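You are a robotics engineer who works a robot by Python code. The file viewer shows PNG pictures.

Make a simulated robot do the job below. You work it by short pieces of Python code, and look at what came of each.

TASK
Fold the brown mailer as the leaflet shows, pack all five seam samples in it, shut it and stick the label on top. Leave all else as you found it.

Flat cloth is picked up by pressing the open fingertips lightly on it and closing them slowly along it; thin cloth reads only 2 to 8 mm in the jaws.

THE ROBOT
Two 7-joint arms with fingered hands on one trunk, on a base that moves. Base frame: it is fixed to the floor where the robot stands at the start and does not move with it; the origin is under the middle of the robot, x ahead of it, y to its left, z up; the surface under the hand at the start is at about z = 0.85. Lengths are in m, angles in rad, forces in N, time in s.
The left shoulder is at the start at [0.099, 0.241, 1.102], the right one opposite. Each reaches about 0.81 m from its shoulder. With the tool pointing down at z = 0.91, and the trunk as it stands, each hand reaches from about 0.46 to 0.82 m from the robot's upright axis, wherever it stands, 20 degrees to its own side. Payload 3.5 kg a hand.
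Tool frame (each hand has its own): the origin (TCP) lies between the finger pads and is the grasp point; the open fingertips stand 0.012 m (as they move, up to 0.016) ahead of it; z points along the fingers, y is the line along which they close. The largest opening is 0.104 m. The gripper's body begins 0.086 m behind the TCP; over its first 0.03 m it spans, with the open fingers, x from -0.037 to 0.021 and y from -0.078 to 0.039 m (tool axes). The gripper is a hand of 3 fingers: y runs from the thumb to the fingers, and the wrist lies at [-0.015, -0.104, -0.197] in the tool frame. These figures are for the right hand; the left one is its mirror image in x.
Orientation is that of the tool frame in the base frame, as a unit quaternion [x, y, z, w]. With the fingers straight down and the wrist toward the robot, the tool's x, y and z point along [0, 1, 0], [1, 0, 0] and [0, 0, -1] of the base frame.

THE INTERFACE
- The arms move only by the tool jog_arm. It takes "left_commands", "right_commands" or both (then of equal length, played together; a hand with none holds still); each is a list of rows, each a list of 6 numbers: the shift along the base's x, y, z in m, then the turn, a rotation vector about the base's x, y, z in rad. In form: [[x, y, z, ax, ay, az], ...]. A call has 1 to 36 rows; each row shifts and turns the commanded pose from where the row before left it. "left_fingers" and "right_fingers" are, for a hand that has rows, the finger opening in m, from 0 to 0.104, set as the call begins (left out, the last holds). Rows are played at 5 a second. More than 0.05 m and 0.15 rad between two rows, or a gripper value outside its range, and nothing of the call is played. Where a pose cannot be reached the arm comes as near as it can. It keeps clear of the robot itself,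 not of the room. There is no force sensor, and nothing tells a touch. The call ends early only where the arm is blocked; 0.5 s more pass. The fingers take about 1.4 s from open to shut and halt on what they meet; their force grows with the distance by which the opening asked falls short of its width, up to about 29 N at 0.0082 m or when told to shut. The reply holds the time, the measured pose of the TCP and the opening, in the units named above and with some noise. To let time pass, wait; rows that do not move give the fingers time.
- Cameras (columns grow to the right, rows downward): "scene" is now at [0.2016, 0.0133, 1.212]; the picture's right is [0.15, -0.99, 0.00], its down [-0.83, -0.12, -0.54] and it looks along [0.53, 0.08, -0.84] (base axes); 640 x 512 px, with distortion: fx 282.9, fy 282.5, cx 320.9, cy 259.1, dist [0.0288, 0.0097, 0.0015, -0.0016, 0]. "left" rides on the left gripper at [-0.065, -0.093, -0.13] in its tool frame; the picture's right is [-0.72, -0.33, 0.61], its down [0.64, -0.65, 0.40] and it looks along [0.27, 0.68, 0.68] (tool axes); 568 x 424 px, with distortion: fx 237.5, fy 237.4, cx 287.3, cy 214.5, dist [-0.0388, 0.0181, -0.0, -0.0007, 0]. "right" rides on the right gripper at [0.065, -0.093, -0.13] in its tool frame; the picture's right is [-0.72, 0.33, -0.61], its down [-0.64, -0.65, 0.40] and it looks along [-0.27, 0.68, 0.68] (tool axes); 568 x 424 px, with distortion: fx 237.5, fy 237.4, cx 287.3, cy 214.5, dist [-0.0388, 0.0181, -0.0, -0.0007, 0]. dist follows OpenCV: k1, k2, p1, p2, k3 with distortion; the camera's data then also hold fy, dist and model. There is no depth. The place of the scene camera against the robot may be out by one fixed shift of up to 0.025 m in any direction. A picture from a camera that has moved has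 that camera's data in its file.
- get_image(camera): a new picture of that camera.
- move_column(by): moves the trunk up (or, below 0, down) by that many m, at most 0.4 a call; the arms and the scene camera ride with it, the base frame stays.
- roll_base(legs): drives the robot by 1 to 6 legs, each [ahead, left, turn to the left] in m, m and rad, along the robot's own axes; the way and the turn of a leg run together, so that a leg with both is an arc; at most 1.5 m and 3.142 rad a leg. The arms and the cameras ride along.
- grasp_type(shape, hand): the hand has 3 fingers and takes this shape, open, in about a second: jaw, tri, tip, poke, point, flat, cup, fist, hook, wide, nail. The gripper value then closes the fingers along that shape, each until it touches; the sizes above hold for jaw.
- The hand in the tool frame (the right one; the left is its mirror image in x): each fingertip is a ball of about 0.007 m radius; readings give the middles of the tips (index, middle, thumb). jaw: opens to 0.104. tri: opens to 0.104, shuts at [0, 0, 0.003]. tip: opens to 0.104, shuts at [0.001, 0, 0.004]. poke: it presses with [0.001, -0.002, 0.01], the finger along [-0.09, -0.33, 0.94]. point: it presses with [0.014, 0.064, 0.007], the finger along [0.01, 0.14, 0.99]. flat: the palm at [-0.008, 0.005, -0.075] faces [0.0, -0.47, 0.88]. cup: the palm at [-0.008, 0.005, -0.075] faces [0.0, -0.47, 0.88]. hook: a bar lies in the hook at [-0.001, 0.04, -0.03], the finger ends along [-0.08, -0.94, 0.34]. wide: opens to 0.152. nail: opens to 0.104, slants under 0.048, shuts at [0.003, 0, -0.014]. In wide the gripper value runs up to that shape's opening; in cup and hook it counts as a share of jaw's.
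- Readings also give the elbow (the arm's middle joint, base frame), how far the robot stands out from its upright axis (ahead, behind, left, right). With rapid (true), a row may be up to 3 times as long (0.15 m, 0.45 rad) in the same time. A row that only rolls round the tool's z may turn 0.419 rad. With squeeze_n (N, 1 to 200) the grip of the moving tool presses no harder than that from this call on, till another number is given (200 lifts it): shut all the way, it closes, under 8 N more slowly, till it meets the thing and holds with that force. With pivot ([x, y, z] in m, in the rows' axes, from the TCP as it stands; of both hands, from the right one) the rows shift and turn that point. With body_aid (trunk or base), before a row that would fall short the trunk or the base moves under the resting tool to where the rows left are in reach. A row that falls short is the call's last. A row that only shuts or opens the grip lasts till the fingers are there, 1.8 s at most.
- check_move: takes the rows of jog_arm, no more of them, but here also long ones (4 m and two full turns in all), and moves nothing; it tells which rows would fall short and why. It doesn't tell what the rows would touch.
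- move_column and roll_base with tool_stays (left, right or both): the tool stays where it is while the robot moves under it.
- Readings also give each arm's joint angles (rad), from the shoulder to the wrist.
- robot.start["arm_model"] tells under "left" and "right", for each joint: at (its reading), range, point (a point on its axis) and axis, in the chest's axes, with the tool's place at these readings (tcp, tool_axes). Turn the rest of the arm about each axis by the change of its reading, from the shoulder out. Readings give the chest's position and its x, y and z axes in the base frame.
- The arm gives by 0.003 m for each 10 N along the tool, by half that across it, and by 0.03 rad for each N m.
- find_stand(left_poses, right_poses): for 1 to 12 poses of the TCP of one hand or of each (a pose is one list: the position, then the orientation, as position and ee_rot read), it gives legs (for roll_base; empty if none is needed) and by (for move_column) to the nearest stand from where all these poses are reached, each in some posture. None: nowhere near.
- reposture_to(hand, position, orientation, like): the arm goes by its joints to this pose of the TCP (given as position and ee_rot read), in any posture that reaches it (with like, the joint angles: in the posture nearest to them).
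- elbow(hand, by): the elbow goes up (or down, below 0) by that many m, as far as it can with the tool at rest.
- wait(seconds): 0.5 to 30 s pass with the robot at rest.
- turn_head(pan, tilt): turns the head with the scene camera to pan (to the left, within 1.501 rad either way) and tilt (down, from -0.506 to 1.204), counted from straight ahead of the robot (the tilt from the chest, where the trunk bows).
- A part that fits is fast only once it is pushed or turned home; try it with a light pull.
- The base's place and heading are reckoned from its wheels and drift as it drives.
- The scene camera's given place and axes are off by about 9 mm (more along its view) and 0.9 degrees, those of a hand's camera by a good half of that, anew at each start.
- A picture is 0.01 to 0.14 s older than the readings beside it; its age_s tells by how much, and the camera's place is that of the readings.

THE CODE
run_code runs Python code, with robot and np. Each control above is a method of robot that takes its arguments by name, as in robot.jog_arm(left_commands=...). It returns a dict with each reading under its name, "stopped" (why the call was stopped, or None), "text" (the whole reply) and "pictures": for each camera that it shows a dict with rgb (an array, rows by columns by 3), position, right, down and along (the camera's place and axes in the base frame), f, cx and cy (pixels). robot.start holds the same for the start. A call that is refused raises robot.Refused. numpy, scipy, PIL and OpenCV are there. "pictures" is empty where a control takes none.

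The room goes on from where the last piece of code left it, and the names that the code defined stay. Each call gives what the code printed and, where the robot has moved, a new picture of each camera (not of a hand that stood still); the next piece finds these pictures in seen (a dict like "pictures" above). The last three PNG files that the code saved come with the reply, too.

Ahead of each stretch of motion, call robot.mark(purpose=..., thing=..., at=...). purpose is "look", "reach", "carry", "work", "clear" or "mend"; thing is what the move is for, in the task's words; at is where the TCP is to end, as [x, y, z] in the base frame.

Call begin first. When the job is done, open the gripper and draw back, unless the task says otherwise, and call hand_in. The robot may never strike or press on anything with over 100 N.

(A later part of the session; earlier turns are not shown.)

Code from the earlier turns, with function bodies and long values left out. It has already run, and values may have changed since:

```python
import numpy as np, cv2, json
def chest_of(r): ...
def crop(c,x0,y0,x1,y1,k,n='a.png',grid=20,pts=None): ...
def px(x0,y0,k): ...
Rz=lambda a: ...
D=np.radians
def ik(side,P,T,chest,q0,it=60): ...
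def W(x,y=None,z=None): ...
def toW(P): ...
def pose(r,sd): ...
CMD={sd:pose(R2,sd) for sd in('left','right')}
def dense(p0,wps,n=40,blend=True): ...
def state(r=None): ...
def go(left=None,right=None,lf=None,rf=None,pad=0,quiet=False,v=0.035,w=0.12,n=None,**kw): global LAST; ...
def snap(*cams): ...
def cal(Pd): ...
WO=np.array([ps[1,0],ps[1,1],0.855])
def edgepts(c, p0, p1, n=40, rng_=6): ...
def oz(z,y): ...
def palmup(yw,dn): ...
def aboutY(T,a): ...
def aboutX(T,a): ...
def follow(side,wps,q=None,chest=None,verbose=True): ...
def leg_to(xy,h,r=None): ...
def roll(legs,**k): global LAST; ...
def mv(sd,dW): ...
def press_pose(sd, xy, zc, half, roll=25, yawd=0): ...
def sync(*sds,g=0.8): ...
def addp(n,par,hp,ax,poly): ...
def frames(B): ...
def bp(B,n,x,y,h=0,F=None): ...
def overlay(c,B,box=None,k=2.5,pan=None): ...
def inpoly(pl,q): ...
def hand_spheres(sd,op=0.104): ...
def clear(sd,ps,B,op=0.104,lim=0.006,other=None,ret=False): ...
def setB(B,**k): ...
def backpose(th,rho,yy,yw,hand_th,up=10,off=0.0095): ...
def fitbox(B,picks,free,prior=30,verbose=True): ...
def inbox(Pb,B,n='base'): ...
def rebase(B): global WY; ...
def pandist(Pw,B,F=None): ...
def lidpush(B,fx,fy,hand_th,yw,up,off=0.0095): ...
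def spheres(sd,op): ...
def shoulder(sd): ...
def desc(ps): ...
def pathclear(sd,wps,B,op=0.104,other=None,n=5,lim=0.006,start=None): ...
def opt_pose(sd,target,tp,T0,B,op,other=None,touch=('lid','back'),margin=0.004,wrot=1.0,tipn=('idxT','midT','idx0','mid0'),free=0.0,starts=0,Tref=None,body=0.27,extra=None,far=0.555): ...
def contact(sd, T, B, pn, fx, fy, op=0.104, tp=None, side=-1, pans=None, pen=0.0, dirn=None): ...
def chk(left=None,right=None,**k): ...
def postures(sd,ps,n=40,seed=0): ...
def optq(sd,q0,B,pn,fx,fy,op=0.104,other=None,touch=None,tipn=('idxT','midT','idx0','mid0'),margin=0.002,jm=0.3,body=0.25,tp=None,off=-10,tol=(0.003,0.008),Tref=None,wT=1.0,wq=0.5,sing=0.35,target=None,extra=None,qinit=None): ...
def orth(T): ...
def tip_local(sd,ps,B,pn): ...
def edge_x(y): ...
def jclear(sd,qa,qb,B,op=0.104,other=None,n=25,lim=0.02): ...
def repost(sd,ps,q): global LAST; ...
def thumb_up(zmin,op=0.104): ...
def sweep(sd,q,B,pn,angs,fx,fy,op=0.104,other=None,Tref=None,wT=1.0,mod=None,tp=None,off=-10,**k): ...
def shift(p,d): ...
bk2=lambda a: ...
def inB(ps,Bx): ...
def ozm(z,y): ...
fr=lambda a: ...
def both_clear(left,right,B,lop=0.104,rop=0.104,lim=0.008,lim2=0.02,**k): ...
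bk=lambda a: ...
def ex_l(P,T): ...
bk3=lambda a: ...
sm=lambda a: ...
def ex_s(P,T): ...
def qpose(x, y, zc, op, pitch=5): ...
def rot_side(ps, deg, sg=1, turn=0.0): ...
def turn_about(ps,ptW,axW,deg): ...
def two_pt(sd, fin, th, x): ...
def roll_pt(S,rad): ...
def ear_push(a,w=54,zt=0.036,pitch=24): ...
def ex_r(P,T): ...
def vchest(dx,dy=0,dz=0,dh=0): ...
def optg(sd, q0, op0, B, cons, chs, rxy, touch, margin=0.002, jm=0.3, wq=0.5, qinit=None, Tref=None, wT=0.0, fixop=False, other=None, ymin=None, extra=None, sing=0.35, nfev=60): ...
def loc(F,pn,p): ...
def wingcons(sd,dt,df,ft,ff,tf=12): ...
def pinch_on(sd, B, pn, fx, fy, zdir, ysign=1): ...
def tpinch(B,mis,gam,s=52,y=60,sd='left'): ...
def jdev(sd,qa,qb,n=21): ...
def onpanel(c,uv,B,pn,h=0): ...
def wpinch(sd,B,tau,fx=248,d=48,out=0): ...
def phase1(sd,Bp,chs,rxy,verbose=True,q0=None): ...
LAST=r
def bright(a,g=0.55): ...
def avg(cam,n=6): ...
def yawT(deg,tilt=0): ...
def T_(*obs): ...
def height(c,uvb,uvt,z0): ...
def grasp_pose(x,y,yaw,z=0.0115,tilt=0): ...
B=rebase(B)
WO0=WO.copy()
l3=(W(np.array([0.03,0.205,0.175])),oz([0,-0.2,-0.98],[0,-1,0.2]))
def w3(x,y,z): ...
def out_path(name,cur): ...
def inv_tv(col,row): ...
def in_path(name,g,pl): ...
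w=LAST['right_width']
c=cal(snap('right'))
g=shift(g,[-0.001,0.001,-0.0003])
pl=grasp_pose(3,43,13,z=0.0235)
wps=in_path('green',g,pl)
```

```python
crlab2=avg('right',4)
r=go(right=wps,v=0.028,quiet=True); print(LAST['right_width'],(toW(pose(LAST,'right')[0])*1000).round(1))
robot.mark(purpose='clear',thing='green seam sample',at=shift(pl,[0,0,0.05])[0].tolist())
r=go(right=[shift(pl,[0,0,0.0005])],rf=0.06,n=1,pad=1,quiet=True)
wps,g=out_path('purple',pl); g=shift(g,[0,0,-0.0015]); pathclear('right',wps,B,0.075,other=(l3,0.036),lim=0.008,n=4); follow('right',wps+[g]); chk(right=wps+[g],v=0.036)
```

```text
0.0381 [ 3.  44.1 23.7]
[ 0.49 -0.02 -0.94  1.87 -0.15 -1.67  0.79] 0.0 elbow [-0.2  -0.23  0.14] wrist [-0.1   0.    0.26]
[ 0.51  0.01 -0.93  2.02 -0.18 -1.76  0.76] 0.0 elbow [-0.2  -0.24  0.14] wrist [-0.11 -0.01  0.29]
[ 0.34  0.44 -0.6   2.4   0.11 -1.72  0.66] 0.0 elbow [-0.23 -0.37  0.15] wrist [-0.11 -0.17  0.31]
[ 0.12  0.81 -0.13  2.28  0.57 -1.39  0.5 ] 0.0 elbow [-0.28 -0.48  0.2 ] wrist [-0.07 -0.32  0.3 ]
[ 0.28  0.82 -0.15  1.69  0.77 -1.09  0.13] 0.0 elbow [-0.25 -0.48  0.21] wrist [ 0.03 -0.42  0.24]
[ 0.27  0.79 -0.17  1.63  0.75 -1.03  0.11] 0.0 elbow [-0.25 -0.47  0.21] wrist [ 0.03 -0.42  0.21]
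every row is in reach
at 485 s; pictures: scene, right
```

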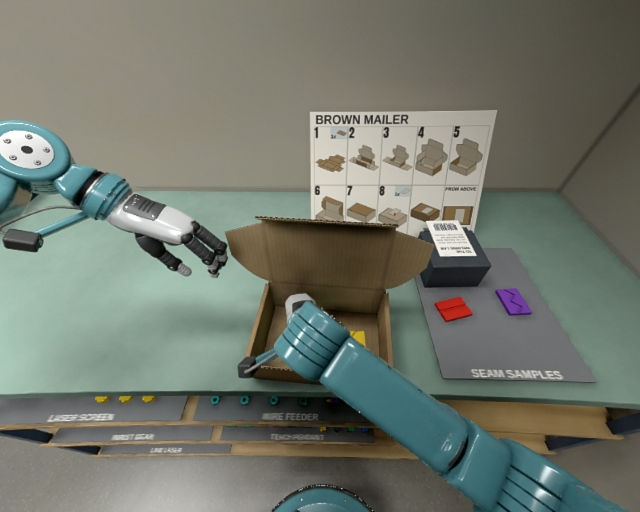

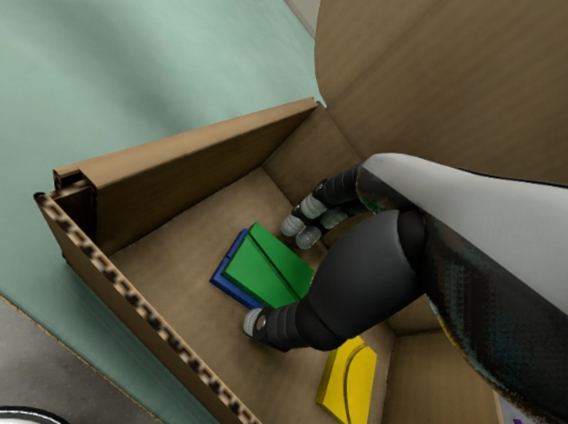

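```python
DC=np.array([0.2085,-0.265]); DY=D(6.3)   # dispenser centre and yaw in W
def ddist(Pw):
    L_=(Pw[:,:2]-DC)@Rz(DY)[:2,:2]; d=np.c_[np.abs(L_)-[0.057,0.058],Pw[:,2]-0.083]; return np.linalg.norm(np.clip(d,0,None),axis=1)+np.minimum(d.max(1),0)
def dclear(sd,wps,op,n=6,start=None):
    Ps,Rs=dense(start or CMD[sd],wps,n); nm,Cn,rs=spheres(sd,op); o=[]
    for P,T in zip(Ps,Rs.as_matrix()): d=ddist(toW(P+Cn@T.T))-rs; o.append((round(d.min()*1000),nm[d.argmin()]))
    i=int(np.argmin([k[0] for k in o])); return o[i],round(i/n,1)
cs=cal(snap('scene'))['scene']; cor=np.array([[sx*0.057,sy*0.058] for sx in(-1,1) for sy in(-1,1)])@Rz(DY)[:2,:2].T+DC
crop(cs,400,205,520,300,8,'a.png',pts=W(np.r_[np.c_[cor,np.full(4,0.08)],np.c_[cor,np.full(4,0.008)]]))
wps=wps[:3]+[(w3(50,-320,103),yawT(10,2)),shift(g,[-0.002,0,0.027])]
print(dclear('right',wps+[g],0.075))
robot.mark(purpose='reach',thing='purple seam sample',at=g[0].tolist())
assert dclear('right',wps+[g],0.075)[0][0]>12
r=go(right=wps+[g],rf=0.075,v=0.036)
c=cal(snap('right')); crop(c['right'],170,150,400,380,4,'b.png')
```

```text
((19, 'idx1'), 4.7)
left wide w 0.0356 TCP [ 28.2 204.5 175.2] err [-1.8 -0.5  0.2] rot [ 0.2 -0.1  0.2] q [ 1.02  0.87 -0.85  1.61  1.92 -1.37 -1.1 ]
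   tipsW [[22.5, 179.0, 176.2], [39.5, 179.3, 175.9], [29.2, 229.7, 166.9]] tool [[-5.8, 25.2, 4.0], [11.2, 24.9, 4.3], [1.1, -26.3, 3.2]]
right jaw w 0.0743 TCP [ 129.8 -394.5   18.4] err [ 1.3 -1.7  0.9] rot [ 0.1 -0.2  0.5] q [ 0.27  0.79 -0.16  1.61  0.76 -1.03  0.08]
   tipsW [[172.7, -381.3, 13.7], [174.9, -398.0, 15.2], [85.4, -401.9, 15.1]] tool [[6.0, 44.5, 4.8], [-10.9, 43.9, 3.3], [0.0, -45.0, 3.2]]
at 489 s; pictures: scene, right, a.png, b.png
```

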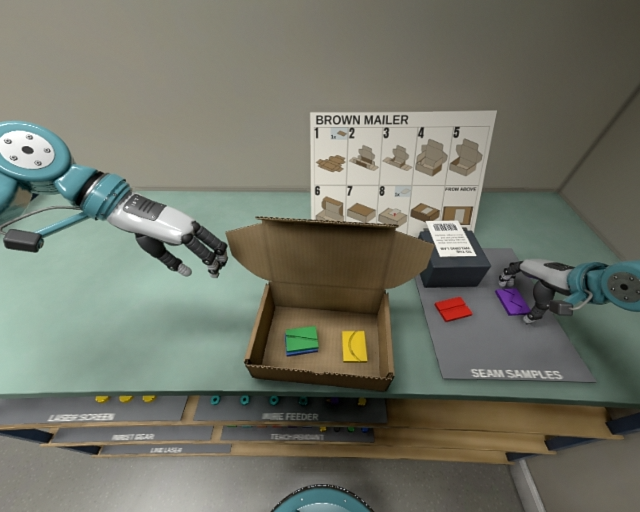

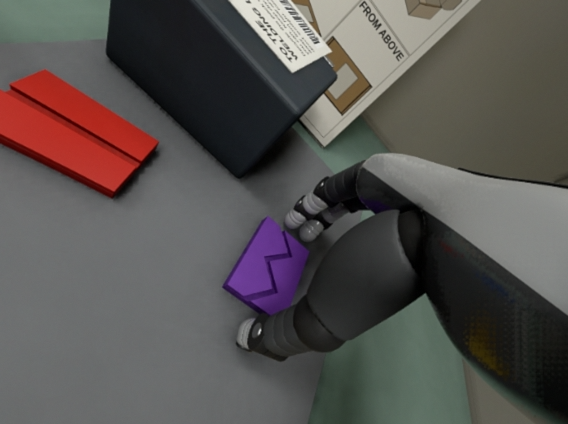

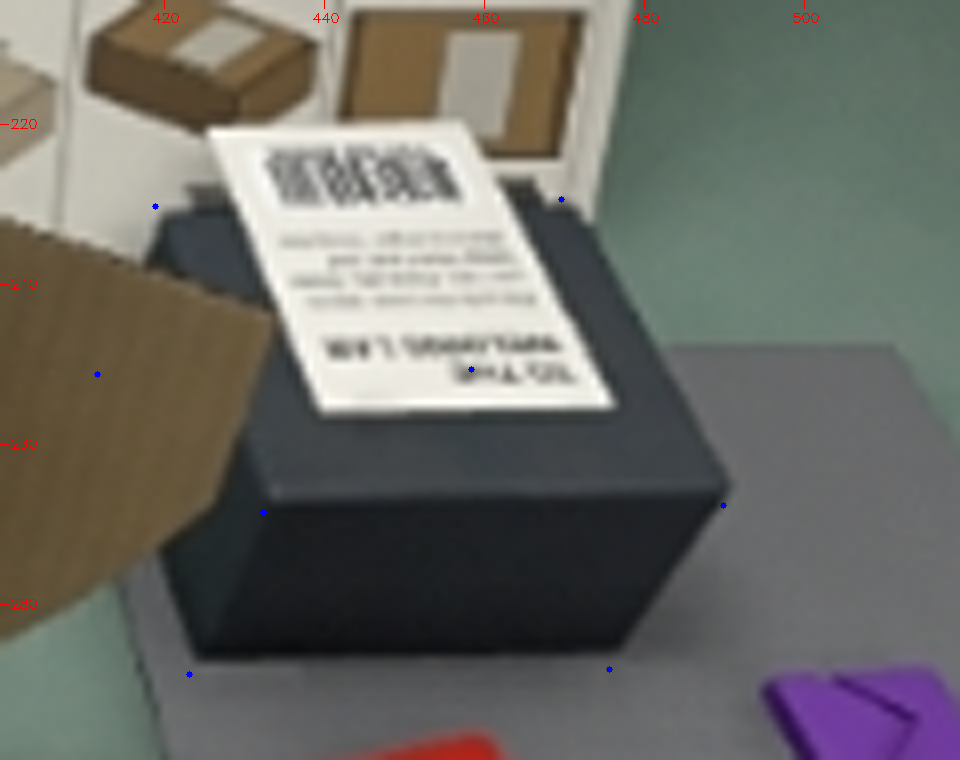

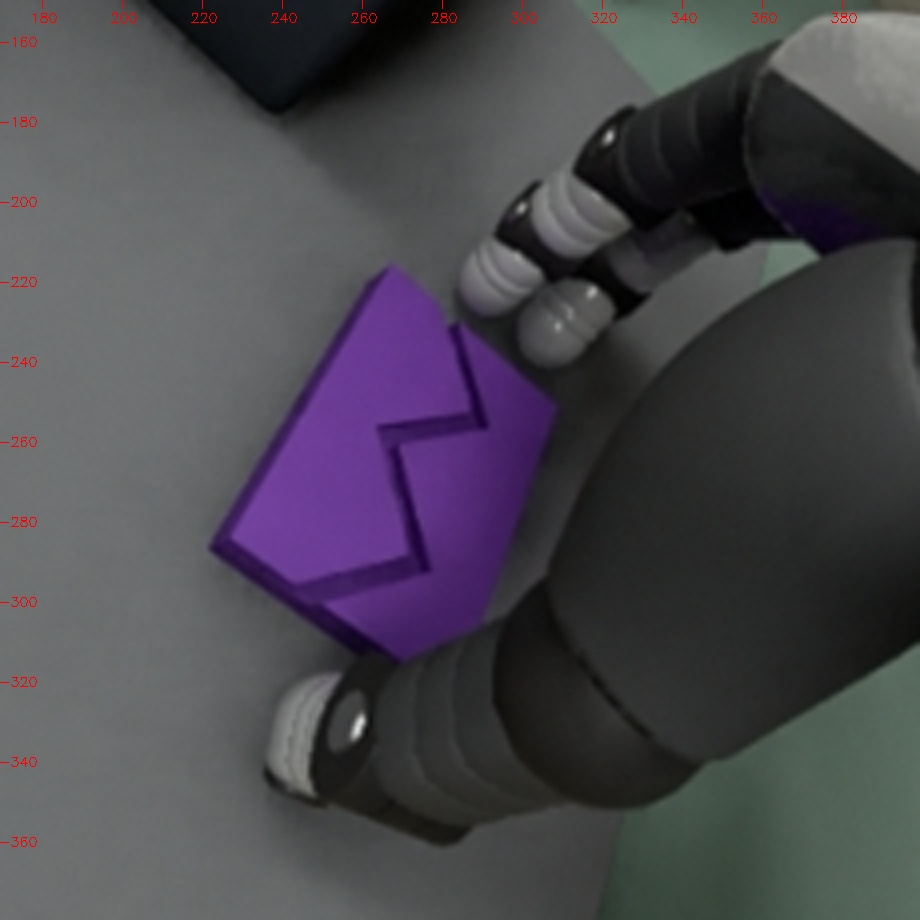

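```python
crlab3=avg('right',4)
g=shift(g,[0.0,0.001,-0.0003])
r=go(right=[g],rf=0.046,n=1,pad=3,squeeze_n=12,quiet=True)
pl=grasp_pose(3,-63,6,z=0.0235)
robot.mark(purpose='carry',thing='purple seam sample',at=pl[0].tolist())
r=go(right=[shift(g,[-0.003,0,0.025])],n=3)
assert 0.05<LAST['right_width']<0.06
wps=in_path('purple',g,pl); wps[0]=(w3(55,-325,100),yawT(8,2)); print(dclear('right',wps,0.06)); pathclear('right',wps,B,0.07,other=(l3,0.036),lim=0.012,n=4)
r=go(right=wps,v=0.028,quiet=True); print(LAST['right_width'],(toW(pose(LAST,'right')[0])*1000).round(1))
robot.mark(purpose='clear',thing='purple seam sample',at=shift(pl,[0,0,0.05])[0].tolist())
r=go(right=[shift(pl,[0,0,0.0005])],rf=0.072,n=1,pad=1,quiet=True)
wps,g=out_path('red',pl); g=shift(g,[0,0,-0.0015])
wps=[wps[0],(w3(2,-85,104),yawT(14,4)),(w3(6,-150,116),yawT(40,4)),(w3(45,-245,95),yawT(88,2)),shift(g,[-0.003,0,0.027])]
pathclear('right',wps,B,0.075,other=(l3,0.036),lim=0.015,n=4); print(dclear('right',wps+[g],0.075)); follow('right',wps+[g]); chk(right=wps+[g],v=0.036,w=0.14)
```

```text
left wide w 0.0356 TCP [ 28.6 204.2 175. ] err [-1.4 -0.8  0. ] rot [ 0.3 -0.1  0.2] q [ 1.02  0.87 -0.85  1.61  1.92 -1.37 -1.1 ]
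   tipsW [[22.9, 178.6, 176.0], [39.9, 178.9, 175.7], [29.7, 229.3, 166.7]] tool [[-5.8, 25.2, 4.0], [11.2, 24.9, 4.3], [1.1, -26.3, 3.2]]
right jaw w 0.0545 TCP [ 125.8 -394.6   42.2] err [ 0.3 -2.8 -0. ] rot [-0.1  0.2  0.3] q [ 0.28  0.82 -0.14  1.68  0.78 -1.09  0.12]
   tipsW [[158.3, -383.7, 38.1], [162.5, -399.8, 37.8], [91.0, -400.9, 38.4]] tool [[5.5, 33.8, 4.0], [-11.1, 35.4, 4.3], [-0.6, -35.4, 3.9]]
((22, 'idx1'), 0.3)
5.0 [('base', 'idxT', 10.8)]
0.0545 [  4.  -63.7  24.1]
0.0 [('base', 'idxT', 11.3), ('bench', 'idxT', 13.5)]
1.8 [('stripR', 'thT', 13.0), ('innerR', 'thT', 11.9)]
2.0 [('stripR', 'thT', 12.9), ('innerR', 'thT', 13.4)]
2.2 [('sideR', 'thT', 13.4), ('stripR', 'thT', 11.4), ('innerR', 'thT', 15.0)]
((27, 'palm0'), 6.0)
[ 0.38  0.23 -0.8   2.13 -0.09 -1.72  0.79] 0.0 elbow [-0.23 -0.3   0.13] wrist [-0.1  -0.09  0.26]
[ 0.4   0.33 -0.74  2.3   0.03 -1.72  0.68] 0.0001 elbow [-0.22 -0.34  0.14] wrist [-0.11 -0.13  0.29]
[ 0.37  0.69 -0.49  2.33  0.67 -1.38  0.28] 0.0 elbow [-0.23 -0.44  0.19] wrist [-0.07 -0.24  0.31]
[ 0.6   0.87 -0.49  1.73  1.56 -1.4  -0.99] 0.0 elbow [-0.19 -0.48  0.25] wrist [ 0.06 -0.36  0.29]
[ 0.87  0.65 -0.66  1.15  1.53 -1.64 -1.61] 0.0 elbow [-0.13 -0.42  0.25] wrist [ 0.15 -0.36  0.24]
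[ 0.86  0.61 -0.68  1.06  1.51 -1.61 -1.68] 0.0 elbow [-0.13 -0.41  0.24] wrist [ 0.15 -0.36  0.21]
every row is in reach
at 497 s; pictures: scene, right
```

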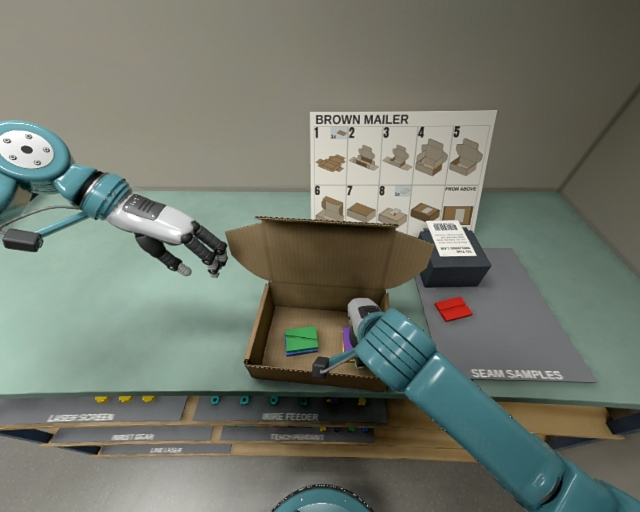

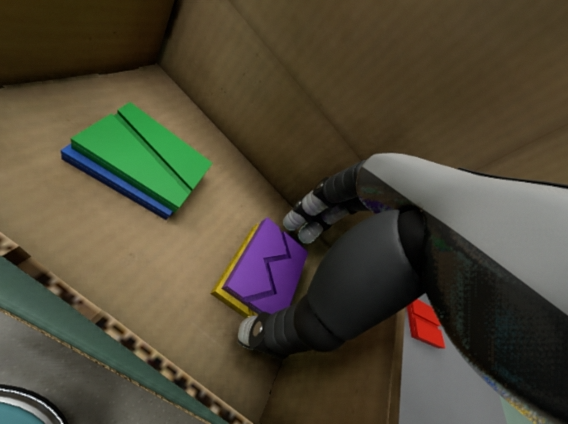

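```python
robot.mark(purpose='reach',thing='red seam sample',at=g[0].tolist())
wps[2]=(w3(6,-150,120),yawT(38,4))
r=go(right=wps+[g],rf=0.075,v=0.036,w=0.14)
c=cal(snap('right')); crop(c['right'],170,150,400,380,4,'b.png')
```

```text
left wide w 0.0356 TCP [ 28.3 204.2 175.2] err [-1.7 -0.8  0.2] rot [ 0.2 -0.1  0.2] q [ 1.02  0.87 -0.85  1.61  1.92 -1.37 -1.1 ]
   tipsW [[22.5, 178.7, 176.2], [39.5, 179.0, 175.9], [29.3, 229.3, 166.9]] tool [[-5.8, 25.2, 4.0], [11.2, 24.9, 4.3], [1.1, -26.3, 3.2]]
right jaw w 0.0755 TCP [  97.4 -267.7   18.9] err [ 0.5 -0.2  1.4] rot [ 0.2 -0.2  0.4] q [ 0.86  0.61 -0.67  1.06  1.5  -1.62 -1.7 ]
   tipsW [[75.2, -228.1, 14.9], [91.9, -222.5, 14.6], [113.6, -309.4, 16.0]] tool [[6.3, 44.9, 4.1], [-11.3, 44.1, 4.4], [0.2, -44.8, 2.8]]
at 501 s; pictures: scene, right, b.png
```

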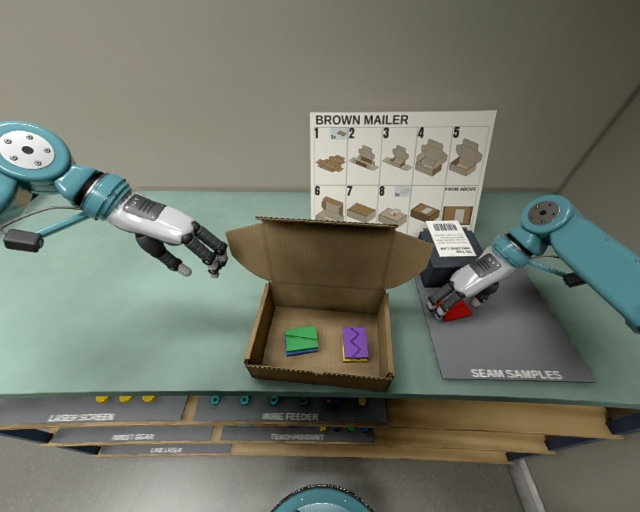

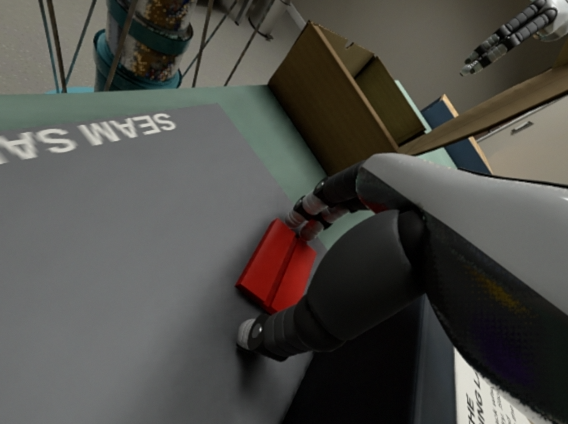

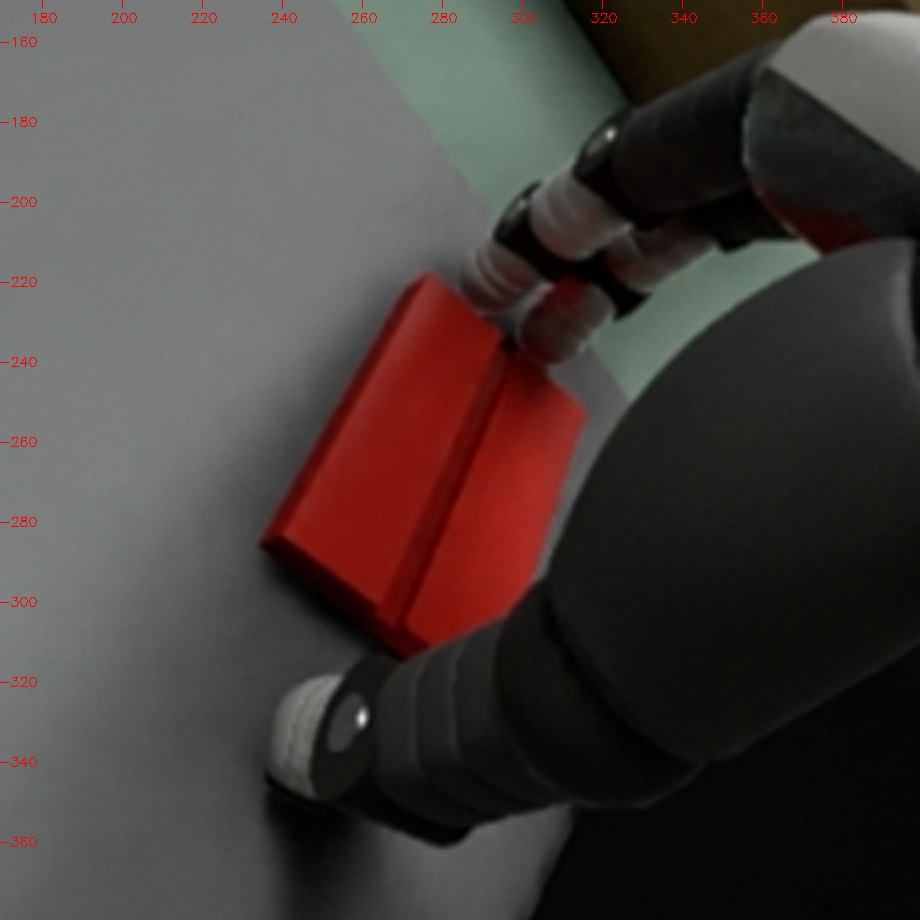

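```python
g=shift(g,[0.002,0.003,0])
r=go(right=[g],rf=0.046,n=1,pad=3,squeeze_n=12,quiet=True)
pl=grasp_pose(3,-62,10,z=0.032)
robot.mark(purpose='carry',thing='red seam sample',at=pl[0].tolist())
r=go(right=[shift(g,[-0.005,0,0.025])],n=3)
crop(cal(snap('right'))['right'],170,150,400,380,4,'b.png')
wps=[(w3(45,-250,98),yawT(88,2)),(w3(6,-160,121),yawT(40,4)),(w3(3,-80,103),yawT(14,3)),(w3(3,-63,62),yawT(10)),pl]
print(dclear('right',wps,0.06)); pathclear('right',wps,B,0.06,other=(l3,0.036),lim=0.015,n=4); chk(right=wps,v=0.028,w=0.12)
```

```text
left wide w 0.0356 TCP [ 28.6 204.2 175. ] err [-1.4 -0.8  0. ] rot [ 0.3 -0.1  0.2] q [ 1.02  0.87 -0.85  1.61  1.92 -1.37 -1.1 ]
   tipsW [[22.9, 178.6, 176.0], [39.9, 178.9, 175.7], [29.7, 229.3, 166.7]] tool [[-5.8, 25.2, 4.0], [11.2, 24.9, 4.3], [1.1, -26.3, 3.2]]
right jaw w 0.0539 TCP [  95.  -265.    42.6] err [ 1.1 -0.6  0.1] rot [-0.1 -0.3  0.4] q [ 0.86  0.64 -0.65  1.16  1.52 -1.65 -1.62]
   tipsW [[76.3, -234.2, 38.4], [92.4, -230.1, 38.3], [108.2, -297.4, 40.0]] tool [[6.2, 35.5, 4.0], [-10.3, 33.5, 4.2], [-0.5, -35.0, 2.7]]
((36, 'th1'), 0.0)
2.8 [('stripR', 'thT', 12.8)]
every row is in reach
at 503 s; pictures: scene, right, b.png
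```

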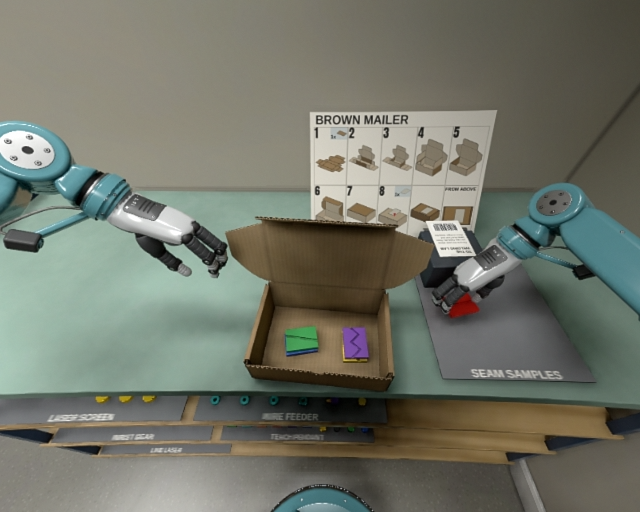

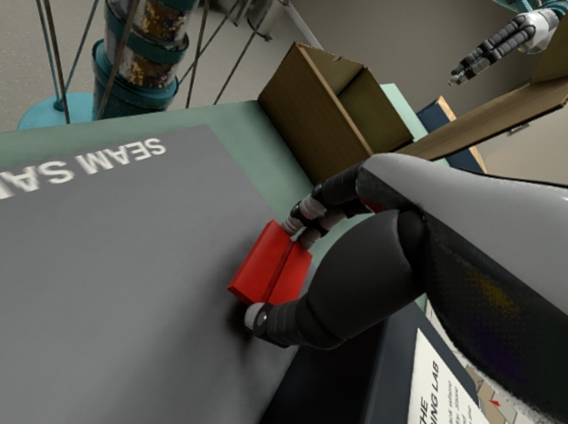

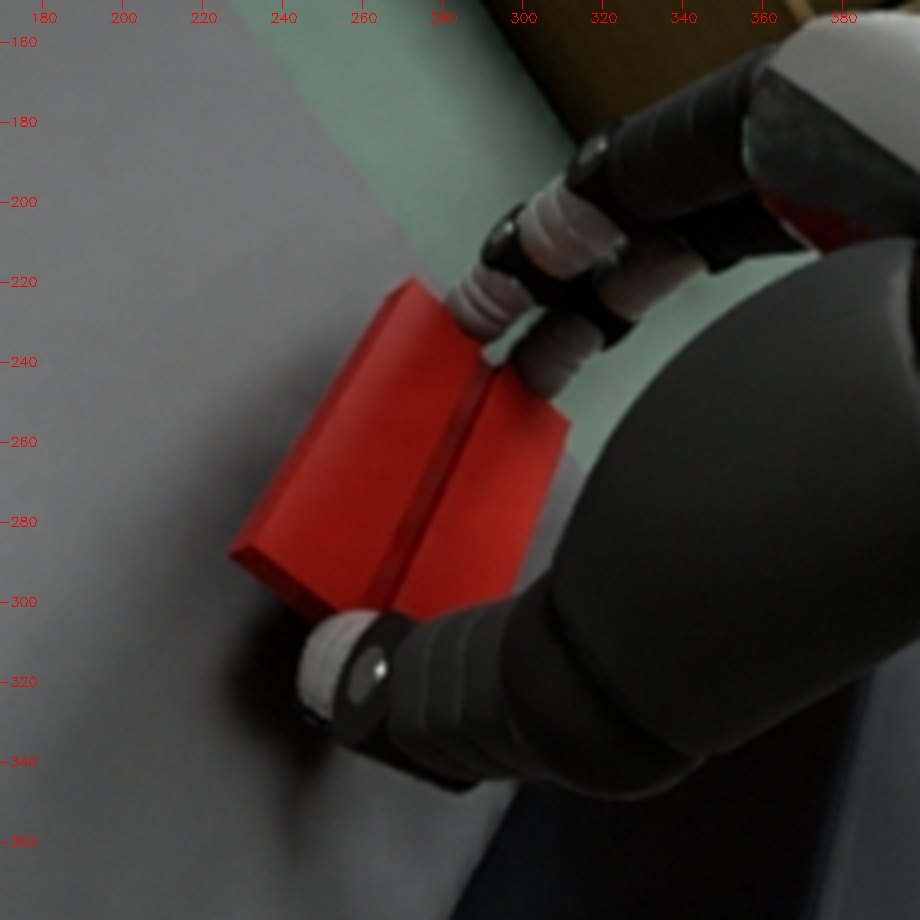

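```python
cedge=avg('right',4)
pl=grasp_pose(3,-60,9,z=0.032); wps[-1]=pl
r=go(right=wps,v=0.028,w=0.12,quiet=True); print(LAST['right_width'],(toW(pose(LAST,'right')[0])*1000).round(1))
robot.mark(purpose='clear',thing='red seam sample',at=shift(pl,[0,0,0.05])[0].tolist())
r=go(right=[shift(pl,[0,0,0.0005])],rf=0.072,n=1,pad=1,quiet=True)
c=cal(snap()); crop(cedge,240,0,568,200,3.6,'a.png',grid=10); crop(c['left'],150,80,440,330,4,'b.png',grid=10); crop(c['scene'],215,200,445,400,5,'c.png',grid=10)
```

```text
0.0542 [  2.  -60.2  32.3]
at 508 s; pictures: scene, right, a.png, b.png, c.png
```

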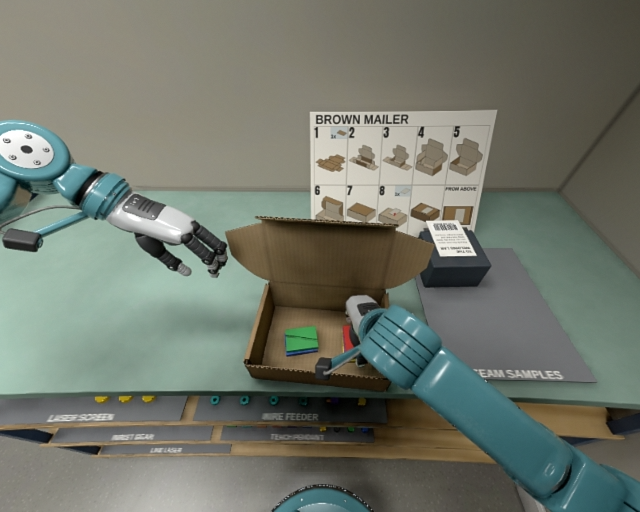

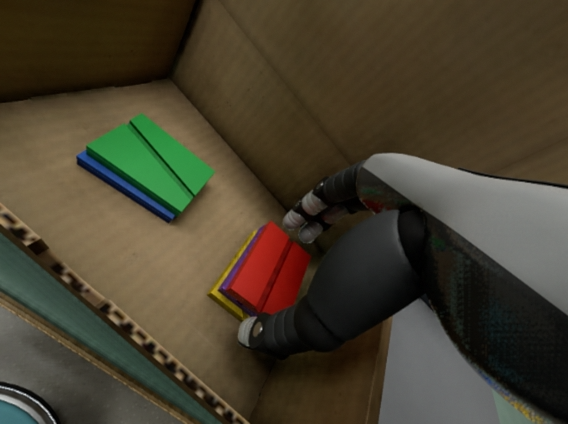

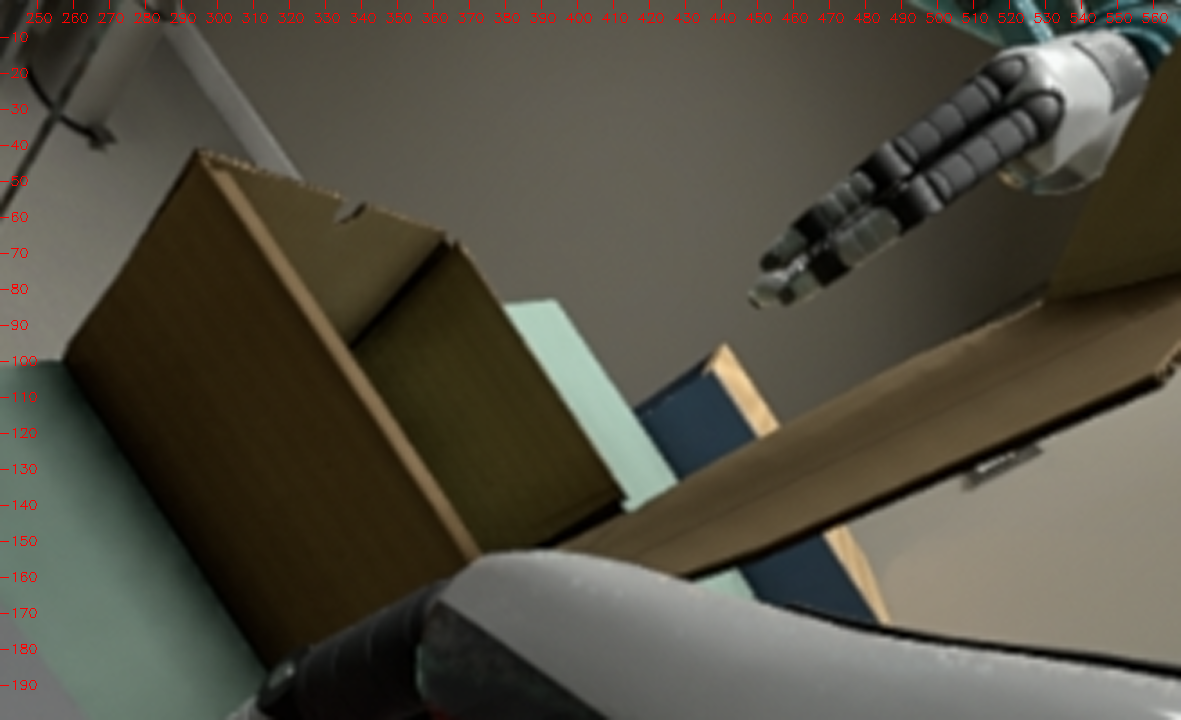

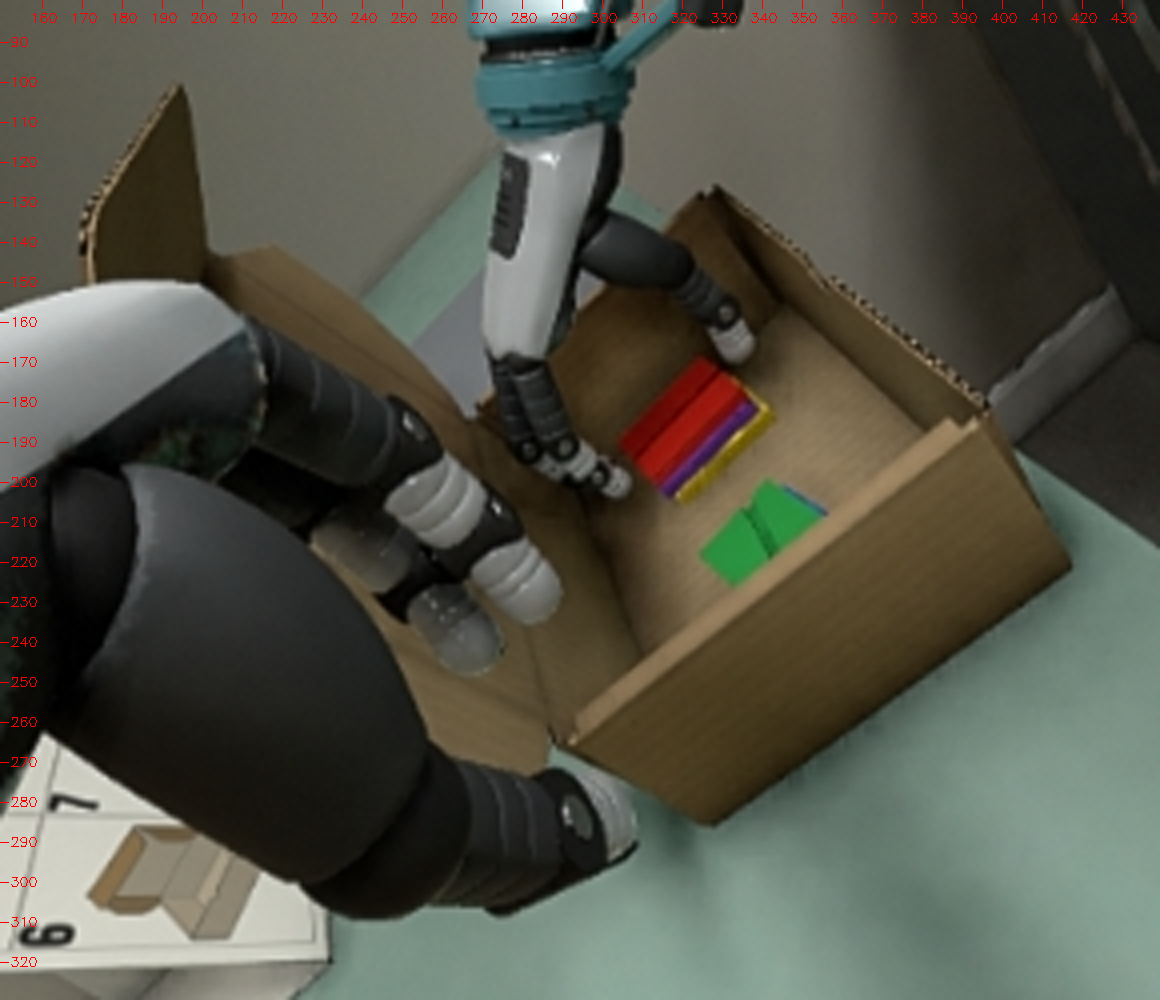

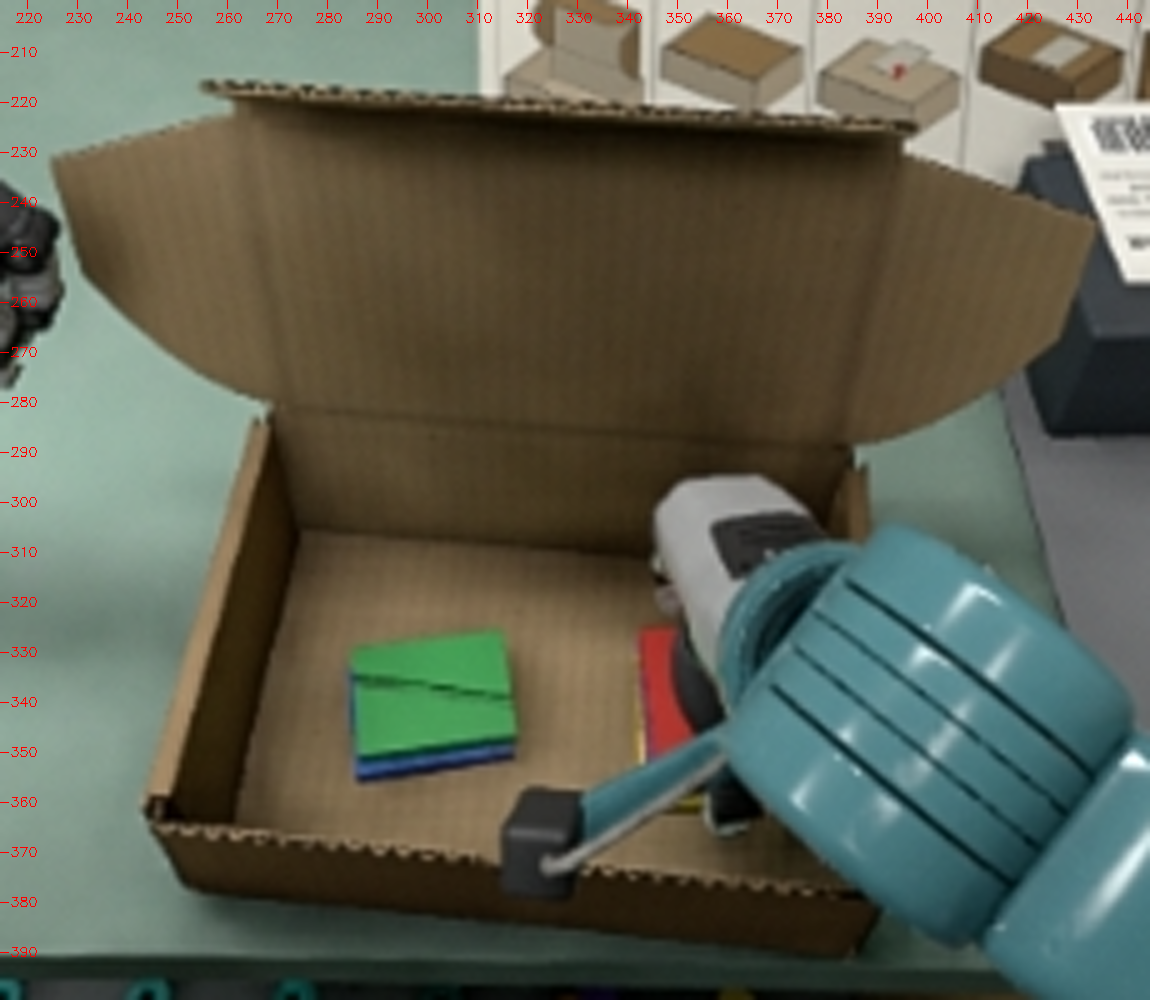

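```python
E=px(240,0,3.6); L=px(150,80,4); S=px(215,200,5); cl,cs=c['left'],c['scene']
picks=[(cs,'wingL',271,175.5,S(52,160)),(cs,'wingL',216,175.5,S(84,273)),(cs,'wingR',271,-175.5,S(1094,223)),(cs,'wingR',216,-175.5,S(1057,339)),(cs,'lid',294,107.5,S(236,113)),(cs,'lid',294,-107.5,S(902,154)),(cs,'lid',154,-107.5,S(853,447)),(cs,'lid',154,107.5,S(272,402)),
(cs,'front',-153,114,S(150,822)),(cs,'base',-77.5,115,S(186,886)),(cs,'base',74.5,109,S(300,530)),(cs,'tuck',373,85,S(226,86)),
(cl,'wingR',271,-175.5,L(274,246)),(cl,'lid',154,-107.5,L(470,418)),(cl,'lid',154,107.5,L(552,738)),(cl,'tuck',373,-85,L(176,88)),(cl,'front',-153,114,L(985,408)),(cl,'front',-153,-114,L(715,187)),(cl,'sideL',-77,119,L(1072,567)),(cl,'sideL',77,119,L(710,827)),
(cedge,'wingR',271,-175.5,E(1160,380)),(cedge,'front',-153,-114,E(199,150)),(cedge,'front',-153,114,E(445,232)),(cedge,'sideR',-77,-119,E(62,360)),(cedge,'lid',154,107.5,E(626,509)),(cedge,'lid',301,107.5,E(1043,300))]
B=fitbox(B,picks,['x','y','yaw','front','back','lid','tuck','wingL','wingR'],prior=10)
B=rebase(B); DC=np.array([0.2085,-0.265]) if abs(WO-WO0).max()<0.004 else DC
print(WO-WO0,toW(shoulder('left')),toW(shoulder('right')))
chs=chest_of(LAST); rxy=np.array(LAST['robot x, y, heading'][:2])
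P1={}
for sd in('right','left'):
    print(sd); P1[sd],pf=phase1(sd,setB(B,wingL=0,wingR=0),chs,rxy)
    follow(sd,[wpinch(sd,setB(B,wingR=96,wingL=96,lid=180-al-B['back']),30,238,52,10) for al in (96,80,65,55,46)],P1[sd][-1][3])
```

```text
{'x': 0.5, 'y': 3.1, 'yaw': -0.4, 'front': 85.0, 'back': 84.8, 'lid': -1.6, 'tuck': 53.4, 'wingL': -1.4, 'wingR': -2.5} res [[-0.4, -0.7], [-0.1, 0.5], [-1.3, -0.0], [-2.2, 0.8], [-0.6, 0.8], [-2.4, 1.0], [-5.1, 0.7], [2.0, 1.0], [-0.5, 0.1], [1.5, 0.4], [-0.1, -0.1], [1.5, 1.3], [-2.2, 0.1], [-1.5, 0.7], [-2.0, -3.1], [-1.0, -1.3], [-2.6, -0.3], [-1.4, -0.5], [-3.7, -2.1], [-3.7, -2.1], [-2.4, -1.3], [-0.3, -2.5], [1.1, -1.4], [1.8, -5.1], [2.0, -0.6], [-0.4, 1.5]]
[0.0019 0.0025 0.    ] [-0.3767  0.208   0.4119] [-0.3325 -0.2709  0.4119]
right
80 0.4 0.008 ('P', [45.0, -113.0, 175.0], 'z', [0.38, 0.08, -0.92], 'y', [0.13, 0.98, 0.14]) [ 0.62  0.68 -0.54  2.21  1.01 -1.27 -0.5 ] [('tuck', 'palm0', 3.4), ('wingR', 'thT', -1.0)]
60 0.5 0.019 ('P', [54.0, -125.0, 176.0], 'z', [0.2, 0.2, -0.96], 'y', [0.2, 0.95, 0.24]) [ 0.6   0.68 -0.44  2.06  1.25 -1.25 -0.51] [('wingR', 'thT', -0.9)]
40 0.6 0.029 ('P', [66.0, -134.0, 176.0], 'z', [0.03, 0.28, -0.96], 'y', [0.05, 0.96, 0.28]) [ 0.71  0.64 -0.45  1.78  1.56 -1.37 -0.78] [('tuck', 'mid2', 2.8), ('wingR', 'thT', -0.9)]
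20 1.0 0.032 ('P', [77.0, -139.0, 173.0], 'z', [-0.09, 0.28, -0.96], 'y', [-0.24, 0.93, 0.29]) [ 0.91  0.57 -0.57  1.44  1.75 -1.59 -1.12] [('tuck', 'mid2', 2.6), ('wingR', 'thT', -0.8)]
0 1.1 0.034 ('P', [90.0, -142.0, 172.0], 'z', [-0.18, 0.24, -0.95], 'y', [-0.53, 0.8, 0.3]) [ 1.16  0.46 -0.81  1.04  1.89 -1.8  -1.5 ] [('lid', 'mid2', 2.8), ('tuck', 'mid2', 2.7), ('wingR', 'thT', -0.7)]
[ 0.6   0.67 -0.56  2.22  1.03 -1.22 -0.59] 0.0 elbow [-0.18 -0.43  0.21] wrist [-0.03 -0.23  0.34]
[ 0.34  0.73 -0.58  2.41  0.67 -1.01 -0.64] 0.0 elbow [-0.23 -0.45  0.19] wrist [-0.1  -0.23  0.3 ]
[ 0.06  0.73 -0.6   2.45  0.29 -0.72 -0.75] 0.0 elbow [-0.3  -0.46  0.18] wrist [-0.15 -0.23  0.24]
[-0.12  0.69 -0.58  2.39  0.05 -0.48 -0.82] 0.0002 elbow [-0.34 -0.45  0.17] wrist [-0.18 -0.23  0.2 ]
[-0.25  0.61 -0.55  2.28 -0.12 -0.23 -0.9 ] 0.0002 elbow [-0.38 -0.44  0.16] wrist [-0.19 -0.23  0.16]
left
80 0.4 0.008 ('P', [45.0, 113.0, 175.0], 'z', [0.38, -0.08, -0.92], 'y', [0.13, -0.98, 0.14]) [ 0.71  0.63 -0.56  2.03  1.2  -1.27 -0.76] [('tuck', 'palm0', 3.4), ('wingL', 'thT', -1.0)]
60 0.5 0.019 ('P', [54.0, 125.0, 176.0], 'z', [0.2, -0.2, -0.96], 'y', [0.2, -0.95, 0.24]) [ 0.73  0.6  -0.49  1.85  1.4  -1.32 -0.76] [('wingL', 'thT', -0.9)]
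40 0.6 0.029 ('P', [66.0, 134.0, 176.0], 'z', [0.03, -0.28, -0.96], 'y', [0.05, -0.96, 0.28]) [ 0.89  0.55 -0.56  1.52  1.65 -1.48 -1.  ] [('tuck', 'mid2', 2.9), ('wingL', 'thT', -0.9)]
20 1.0 0.032 ('P', [77.0, 139.0, 173.0], 'z', [-0.09, -0.28, -0.96], 'y', [-0.24, -0.93, 0.29]) [ 1.1   0.42 -0.69  1.11  1.77 -1.72 -1.35] [('tuck', 'mid2', 2.6), ('wingL', 'thT', -0.8)]
0 1.6 0.035 ('P', [90.0, 142.0, 172.0], 'z', [-0.15, -0.24, -0.96], 'y', [-0.52, -0.8, 0.29]) [ 1.41  0.26 -1.17  0.58  2.06 -1.87 -1.84] [('lid', 'mid2', 3.4), ('tuck', 'mid2', 2.7), ('wingL', 'thT', -0.6)]
[ 0.68  0.62 -0.57  2.05  1.23 -1.24 -0.86] 0.0 elbow [-0.23  0.39  0.22] wrist [-0.03  0.23  0.34]
[ 0.41  0.72 -0.54  2.26  1.   -0.98 -0.97] 0.0 elbow [-0.29  0.4   0.2 ] wrist [-0.1   0.23  0.3 ]
[ 0.14  0.77 -0.53  2.32  0.79 -0.65 -1.15] 0.0 elbow [-0.36  0.41  0.19] wrist [-0.15  0.23  0.24]
[ 0.01  0.78 -0.56  2.28  0.69 -0.38 -1.3 ] 0.0001 elbow [-0.39  0.41  0.19] wrist [-0.18  0.23  0.2 ]
[-0.05  0.8  -0.63  2.2   0.62 -0.12 -1.42] 0.0001 elbow [-0.4   0.41  0.19] wrist [-0.19  0.23  0.16]
at 508 s; pictures: none, as the robot has not moved
```

```python
def phase1(sd,Bp,chs,rxy,verbose=True):
    out=[]; pf=wpinch(sd,setB(Bp,wingR=96,wingL=96),32,238,51,12); q,e=ik(sd,*pf,chs,[0.65,0.6,-0.5,2.0,1.2,-1.2,-0.7]); op=0.012
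    for th,dt,df,wT,opf in((80,52,34,6,0.008),(60,54,25,3,0.019),(40,55,17,1.5,0.028),(20,55,15,1,0.028),(0,55,15,0.7,0.028)):
        B2=setB(Bp,wingR=th,wingL=th); cons,tc=wingcons(sd,dt,df,239,247); tc['wing'+sd[0].upper()]=('thT','idxT','midT')
        q,op,ps,co=optg(sd,q,opf,B2,cons,chs,rxy,tc,ymin=0.03,Tref=pf[1],wT=wT,margin=0.001,fixop=True,
            extra=lambda P,T:np.array([np.sqrt((np.clip(0.007-(pandist(toW(P+spheres(sd,opf)[1]@T.T),B2)['tuck']-spheres(sd,opf)[2]),0,None)**2).sum()+1e-14)/0.002]))
        F=frames(B2); nm,Cn,rs=spheres(sd,op); pn='wing'+sd[0].upper()
        if verbose: print(th,round(co,1),round(op,3),desc(ps),q.round(2),[o for o in clear(sd,ps,B2,op,0.008) if o[0]!='bench'],[loc(F,pn,toW(ps[0]+ps[1]@Cn[nm.index(k)])).round().tolist() for k in('thT','midT')])
        out.append((th,ps,op,q))
    return out[::-1],pf
B0=setB(B,wingL=0,wingR=0); PF={}
for sd in('right','left'):
    print(sd); P1[sd],PF[sd]=phase1(sd,B0,chs,rxy)
```

```text
right
80 0.9 0.008 ('P', [45.0, -113.0, 174.0], 'z', [0.41, 0.1, -0.9], 'y', [0.12, 0.98, 0.17]) [ 0.56  0.67 -0.5   2.23  0.99 -1.23 -0.53] [('tuck', 'palm0', 7.0), ('wingR', 'thT', -0.8)] [[239.0, -157.0, -9.0], [248.0, -141.0, 9.0]]
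60 0.8 0.019 ('P', [54.0, -125.0, 175.0], 'z', [0.29, 0.16, -0.94], 'y', [0.19, 0.96, 0.23]) [ 0.56  0.68 -0.43  2.13  1.15 -1.23 -0.52] [('tuck', 'palm0', 7.0), ('wingR', 'thT', -0.7)] [[238.0, -159.0, -9.0], [250.0, -132.0, 9.0]]
40 0.9 0.028 ('P', [65.0, -134.0, 175.0], 'z', [0.12, 0.3, -0.95], 'y', [0.03, 0.95, 0.3]) [ 0.65  0.65 -0.39  1.85  1.51 -1.33 -0.83] [('tuck', 'mid2', 6.8), ('wingR', 'thT', -0.7)] [[237.0, -161.0, -9.0], [252.0, -124.0, 8.0]]
20 0.8 0.028 ('P', [77.0, -142.0, 173.0], 'z', [-0.04, 0.28, -0.96], 'y', [-0.29, 0.92, 0.28]) [ 0.87  0.53 -0.48  1.47  1.67 -1.65 -1.17] [('tuck', 'mid2', 6.9), ('wingR', 'thT', -0.7)] [[238.0, -160.0, -9.0], [249.0, -122.0, 8.0]]
0 0.8 0.028 ('P', [90.0, -145.0, 171.0], 'z', [-0.15, 0.22, -0.97], 'y', [-0.59, 0.76, 0.26]) [ 1.18  0.45 -0.83  1.05  1.87 -1.83 -1.55] [('lid', 'mid2', 7.4), ('tuck', 'mid2', 7.0), ('wingR', 'thT', -0.7)] [[239.0, -161.0, -9.0], [247.0, -122.0, 8.0]]
left
80 0.9 0.008 ('P', [45.0, 113.0, 174.0], 'z', [0.41, -0.1, -0.9], 'y', [0.12, -0.98, 0.17]) [ 0.66  0.63 -0.53  2.05  1.2  -1.23 -0.79] [('tuck', 'palm0', 7.0), ('wingL', 'thT', -0.8)] [[239.0, 157.0, -9.0], [248.0, 141.0, 9.0]]
60 0.8 0.019 ('P', [54.0, 125.0, 175.0], 'z', [0.29, -0.17, -0.94], 'y', [0.19, -0.96, 0.23]) [ 0.69  0.62 -0.49  1.93  1.32 -1.27 -0.77] [('tuck', 'palm0', 7.0), ('wingL', 'thT', -0.7)] [[238.0, 159.0, -9.0], [250.0, 132.0, 9.0]]
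40 0.8 0.028 ('P', [65.0, 134.0, 175.0], 'z', [0.12, -0.3, -0.95], 'y', [0.03, -0.95, 0.3]) [ 0.81  0.55 -0.49  1.6   1.61 -1.44 -1.04] [('tuck', 'mid2', 6.8), ('wingL', 'thT', -0.7)] [[237.0, 161.0, -9.0], [252.0, 124.0, 8.0]]
20 0.8 0.028 ('P', [77.0, 142.0, 173.0], 'z', [-0.03, -0.28, -0.96], 'y', [-0.29, -0.92, 0.28]) [ 1.05  0.4  -0.58  1.16  1.69 -1.77 -1.39] [('tuck', 'mid2', 6.9), ('wingL', 'thT', -0.7)] [[238.0, 160.0, -9.0], [249.0, 122.0, 8.0]]
0 0.9 0.028 ('P', [90.0, 145.0, 171.0], 'z', [-0.11, -0.2, -0.97], 'y', [-0.6, -0.77, 0.22]) [ 1.44  0.29 -1.29  0.65  2.1  -1.83 -1.89] [('tuck', 'mid2', 7.0), ('wingL', 'thT', -0.7)] [[239.0, 161.0, -9.0], [246.0, 121.0, 8.0]]
at 508 s; pictures: none, as the robot has not moved
```

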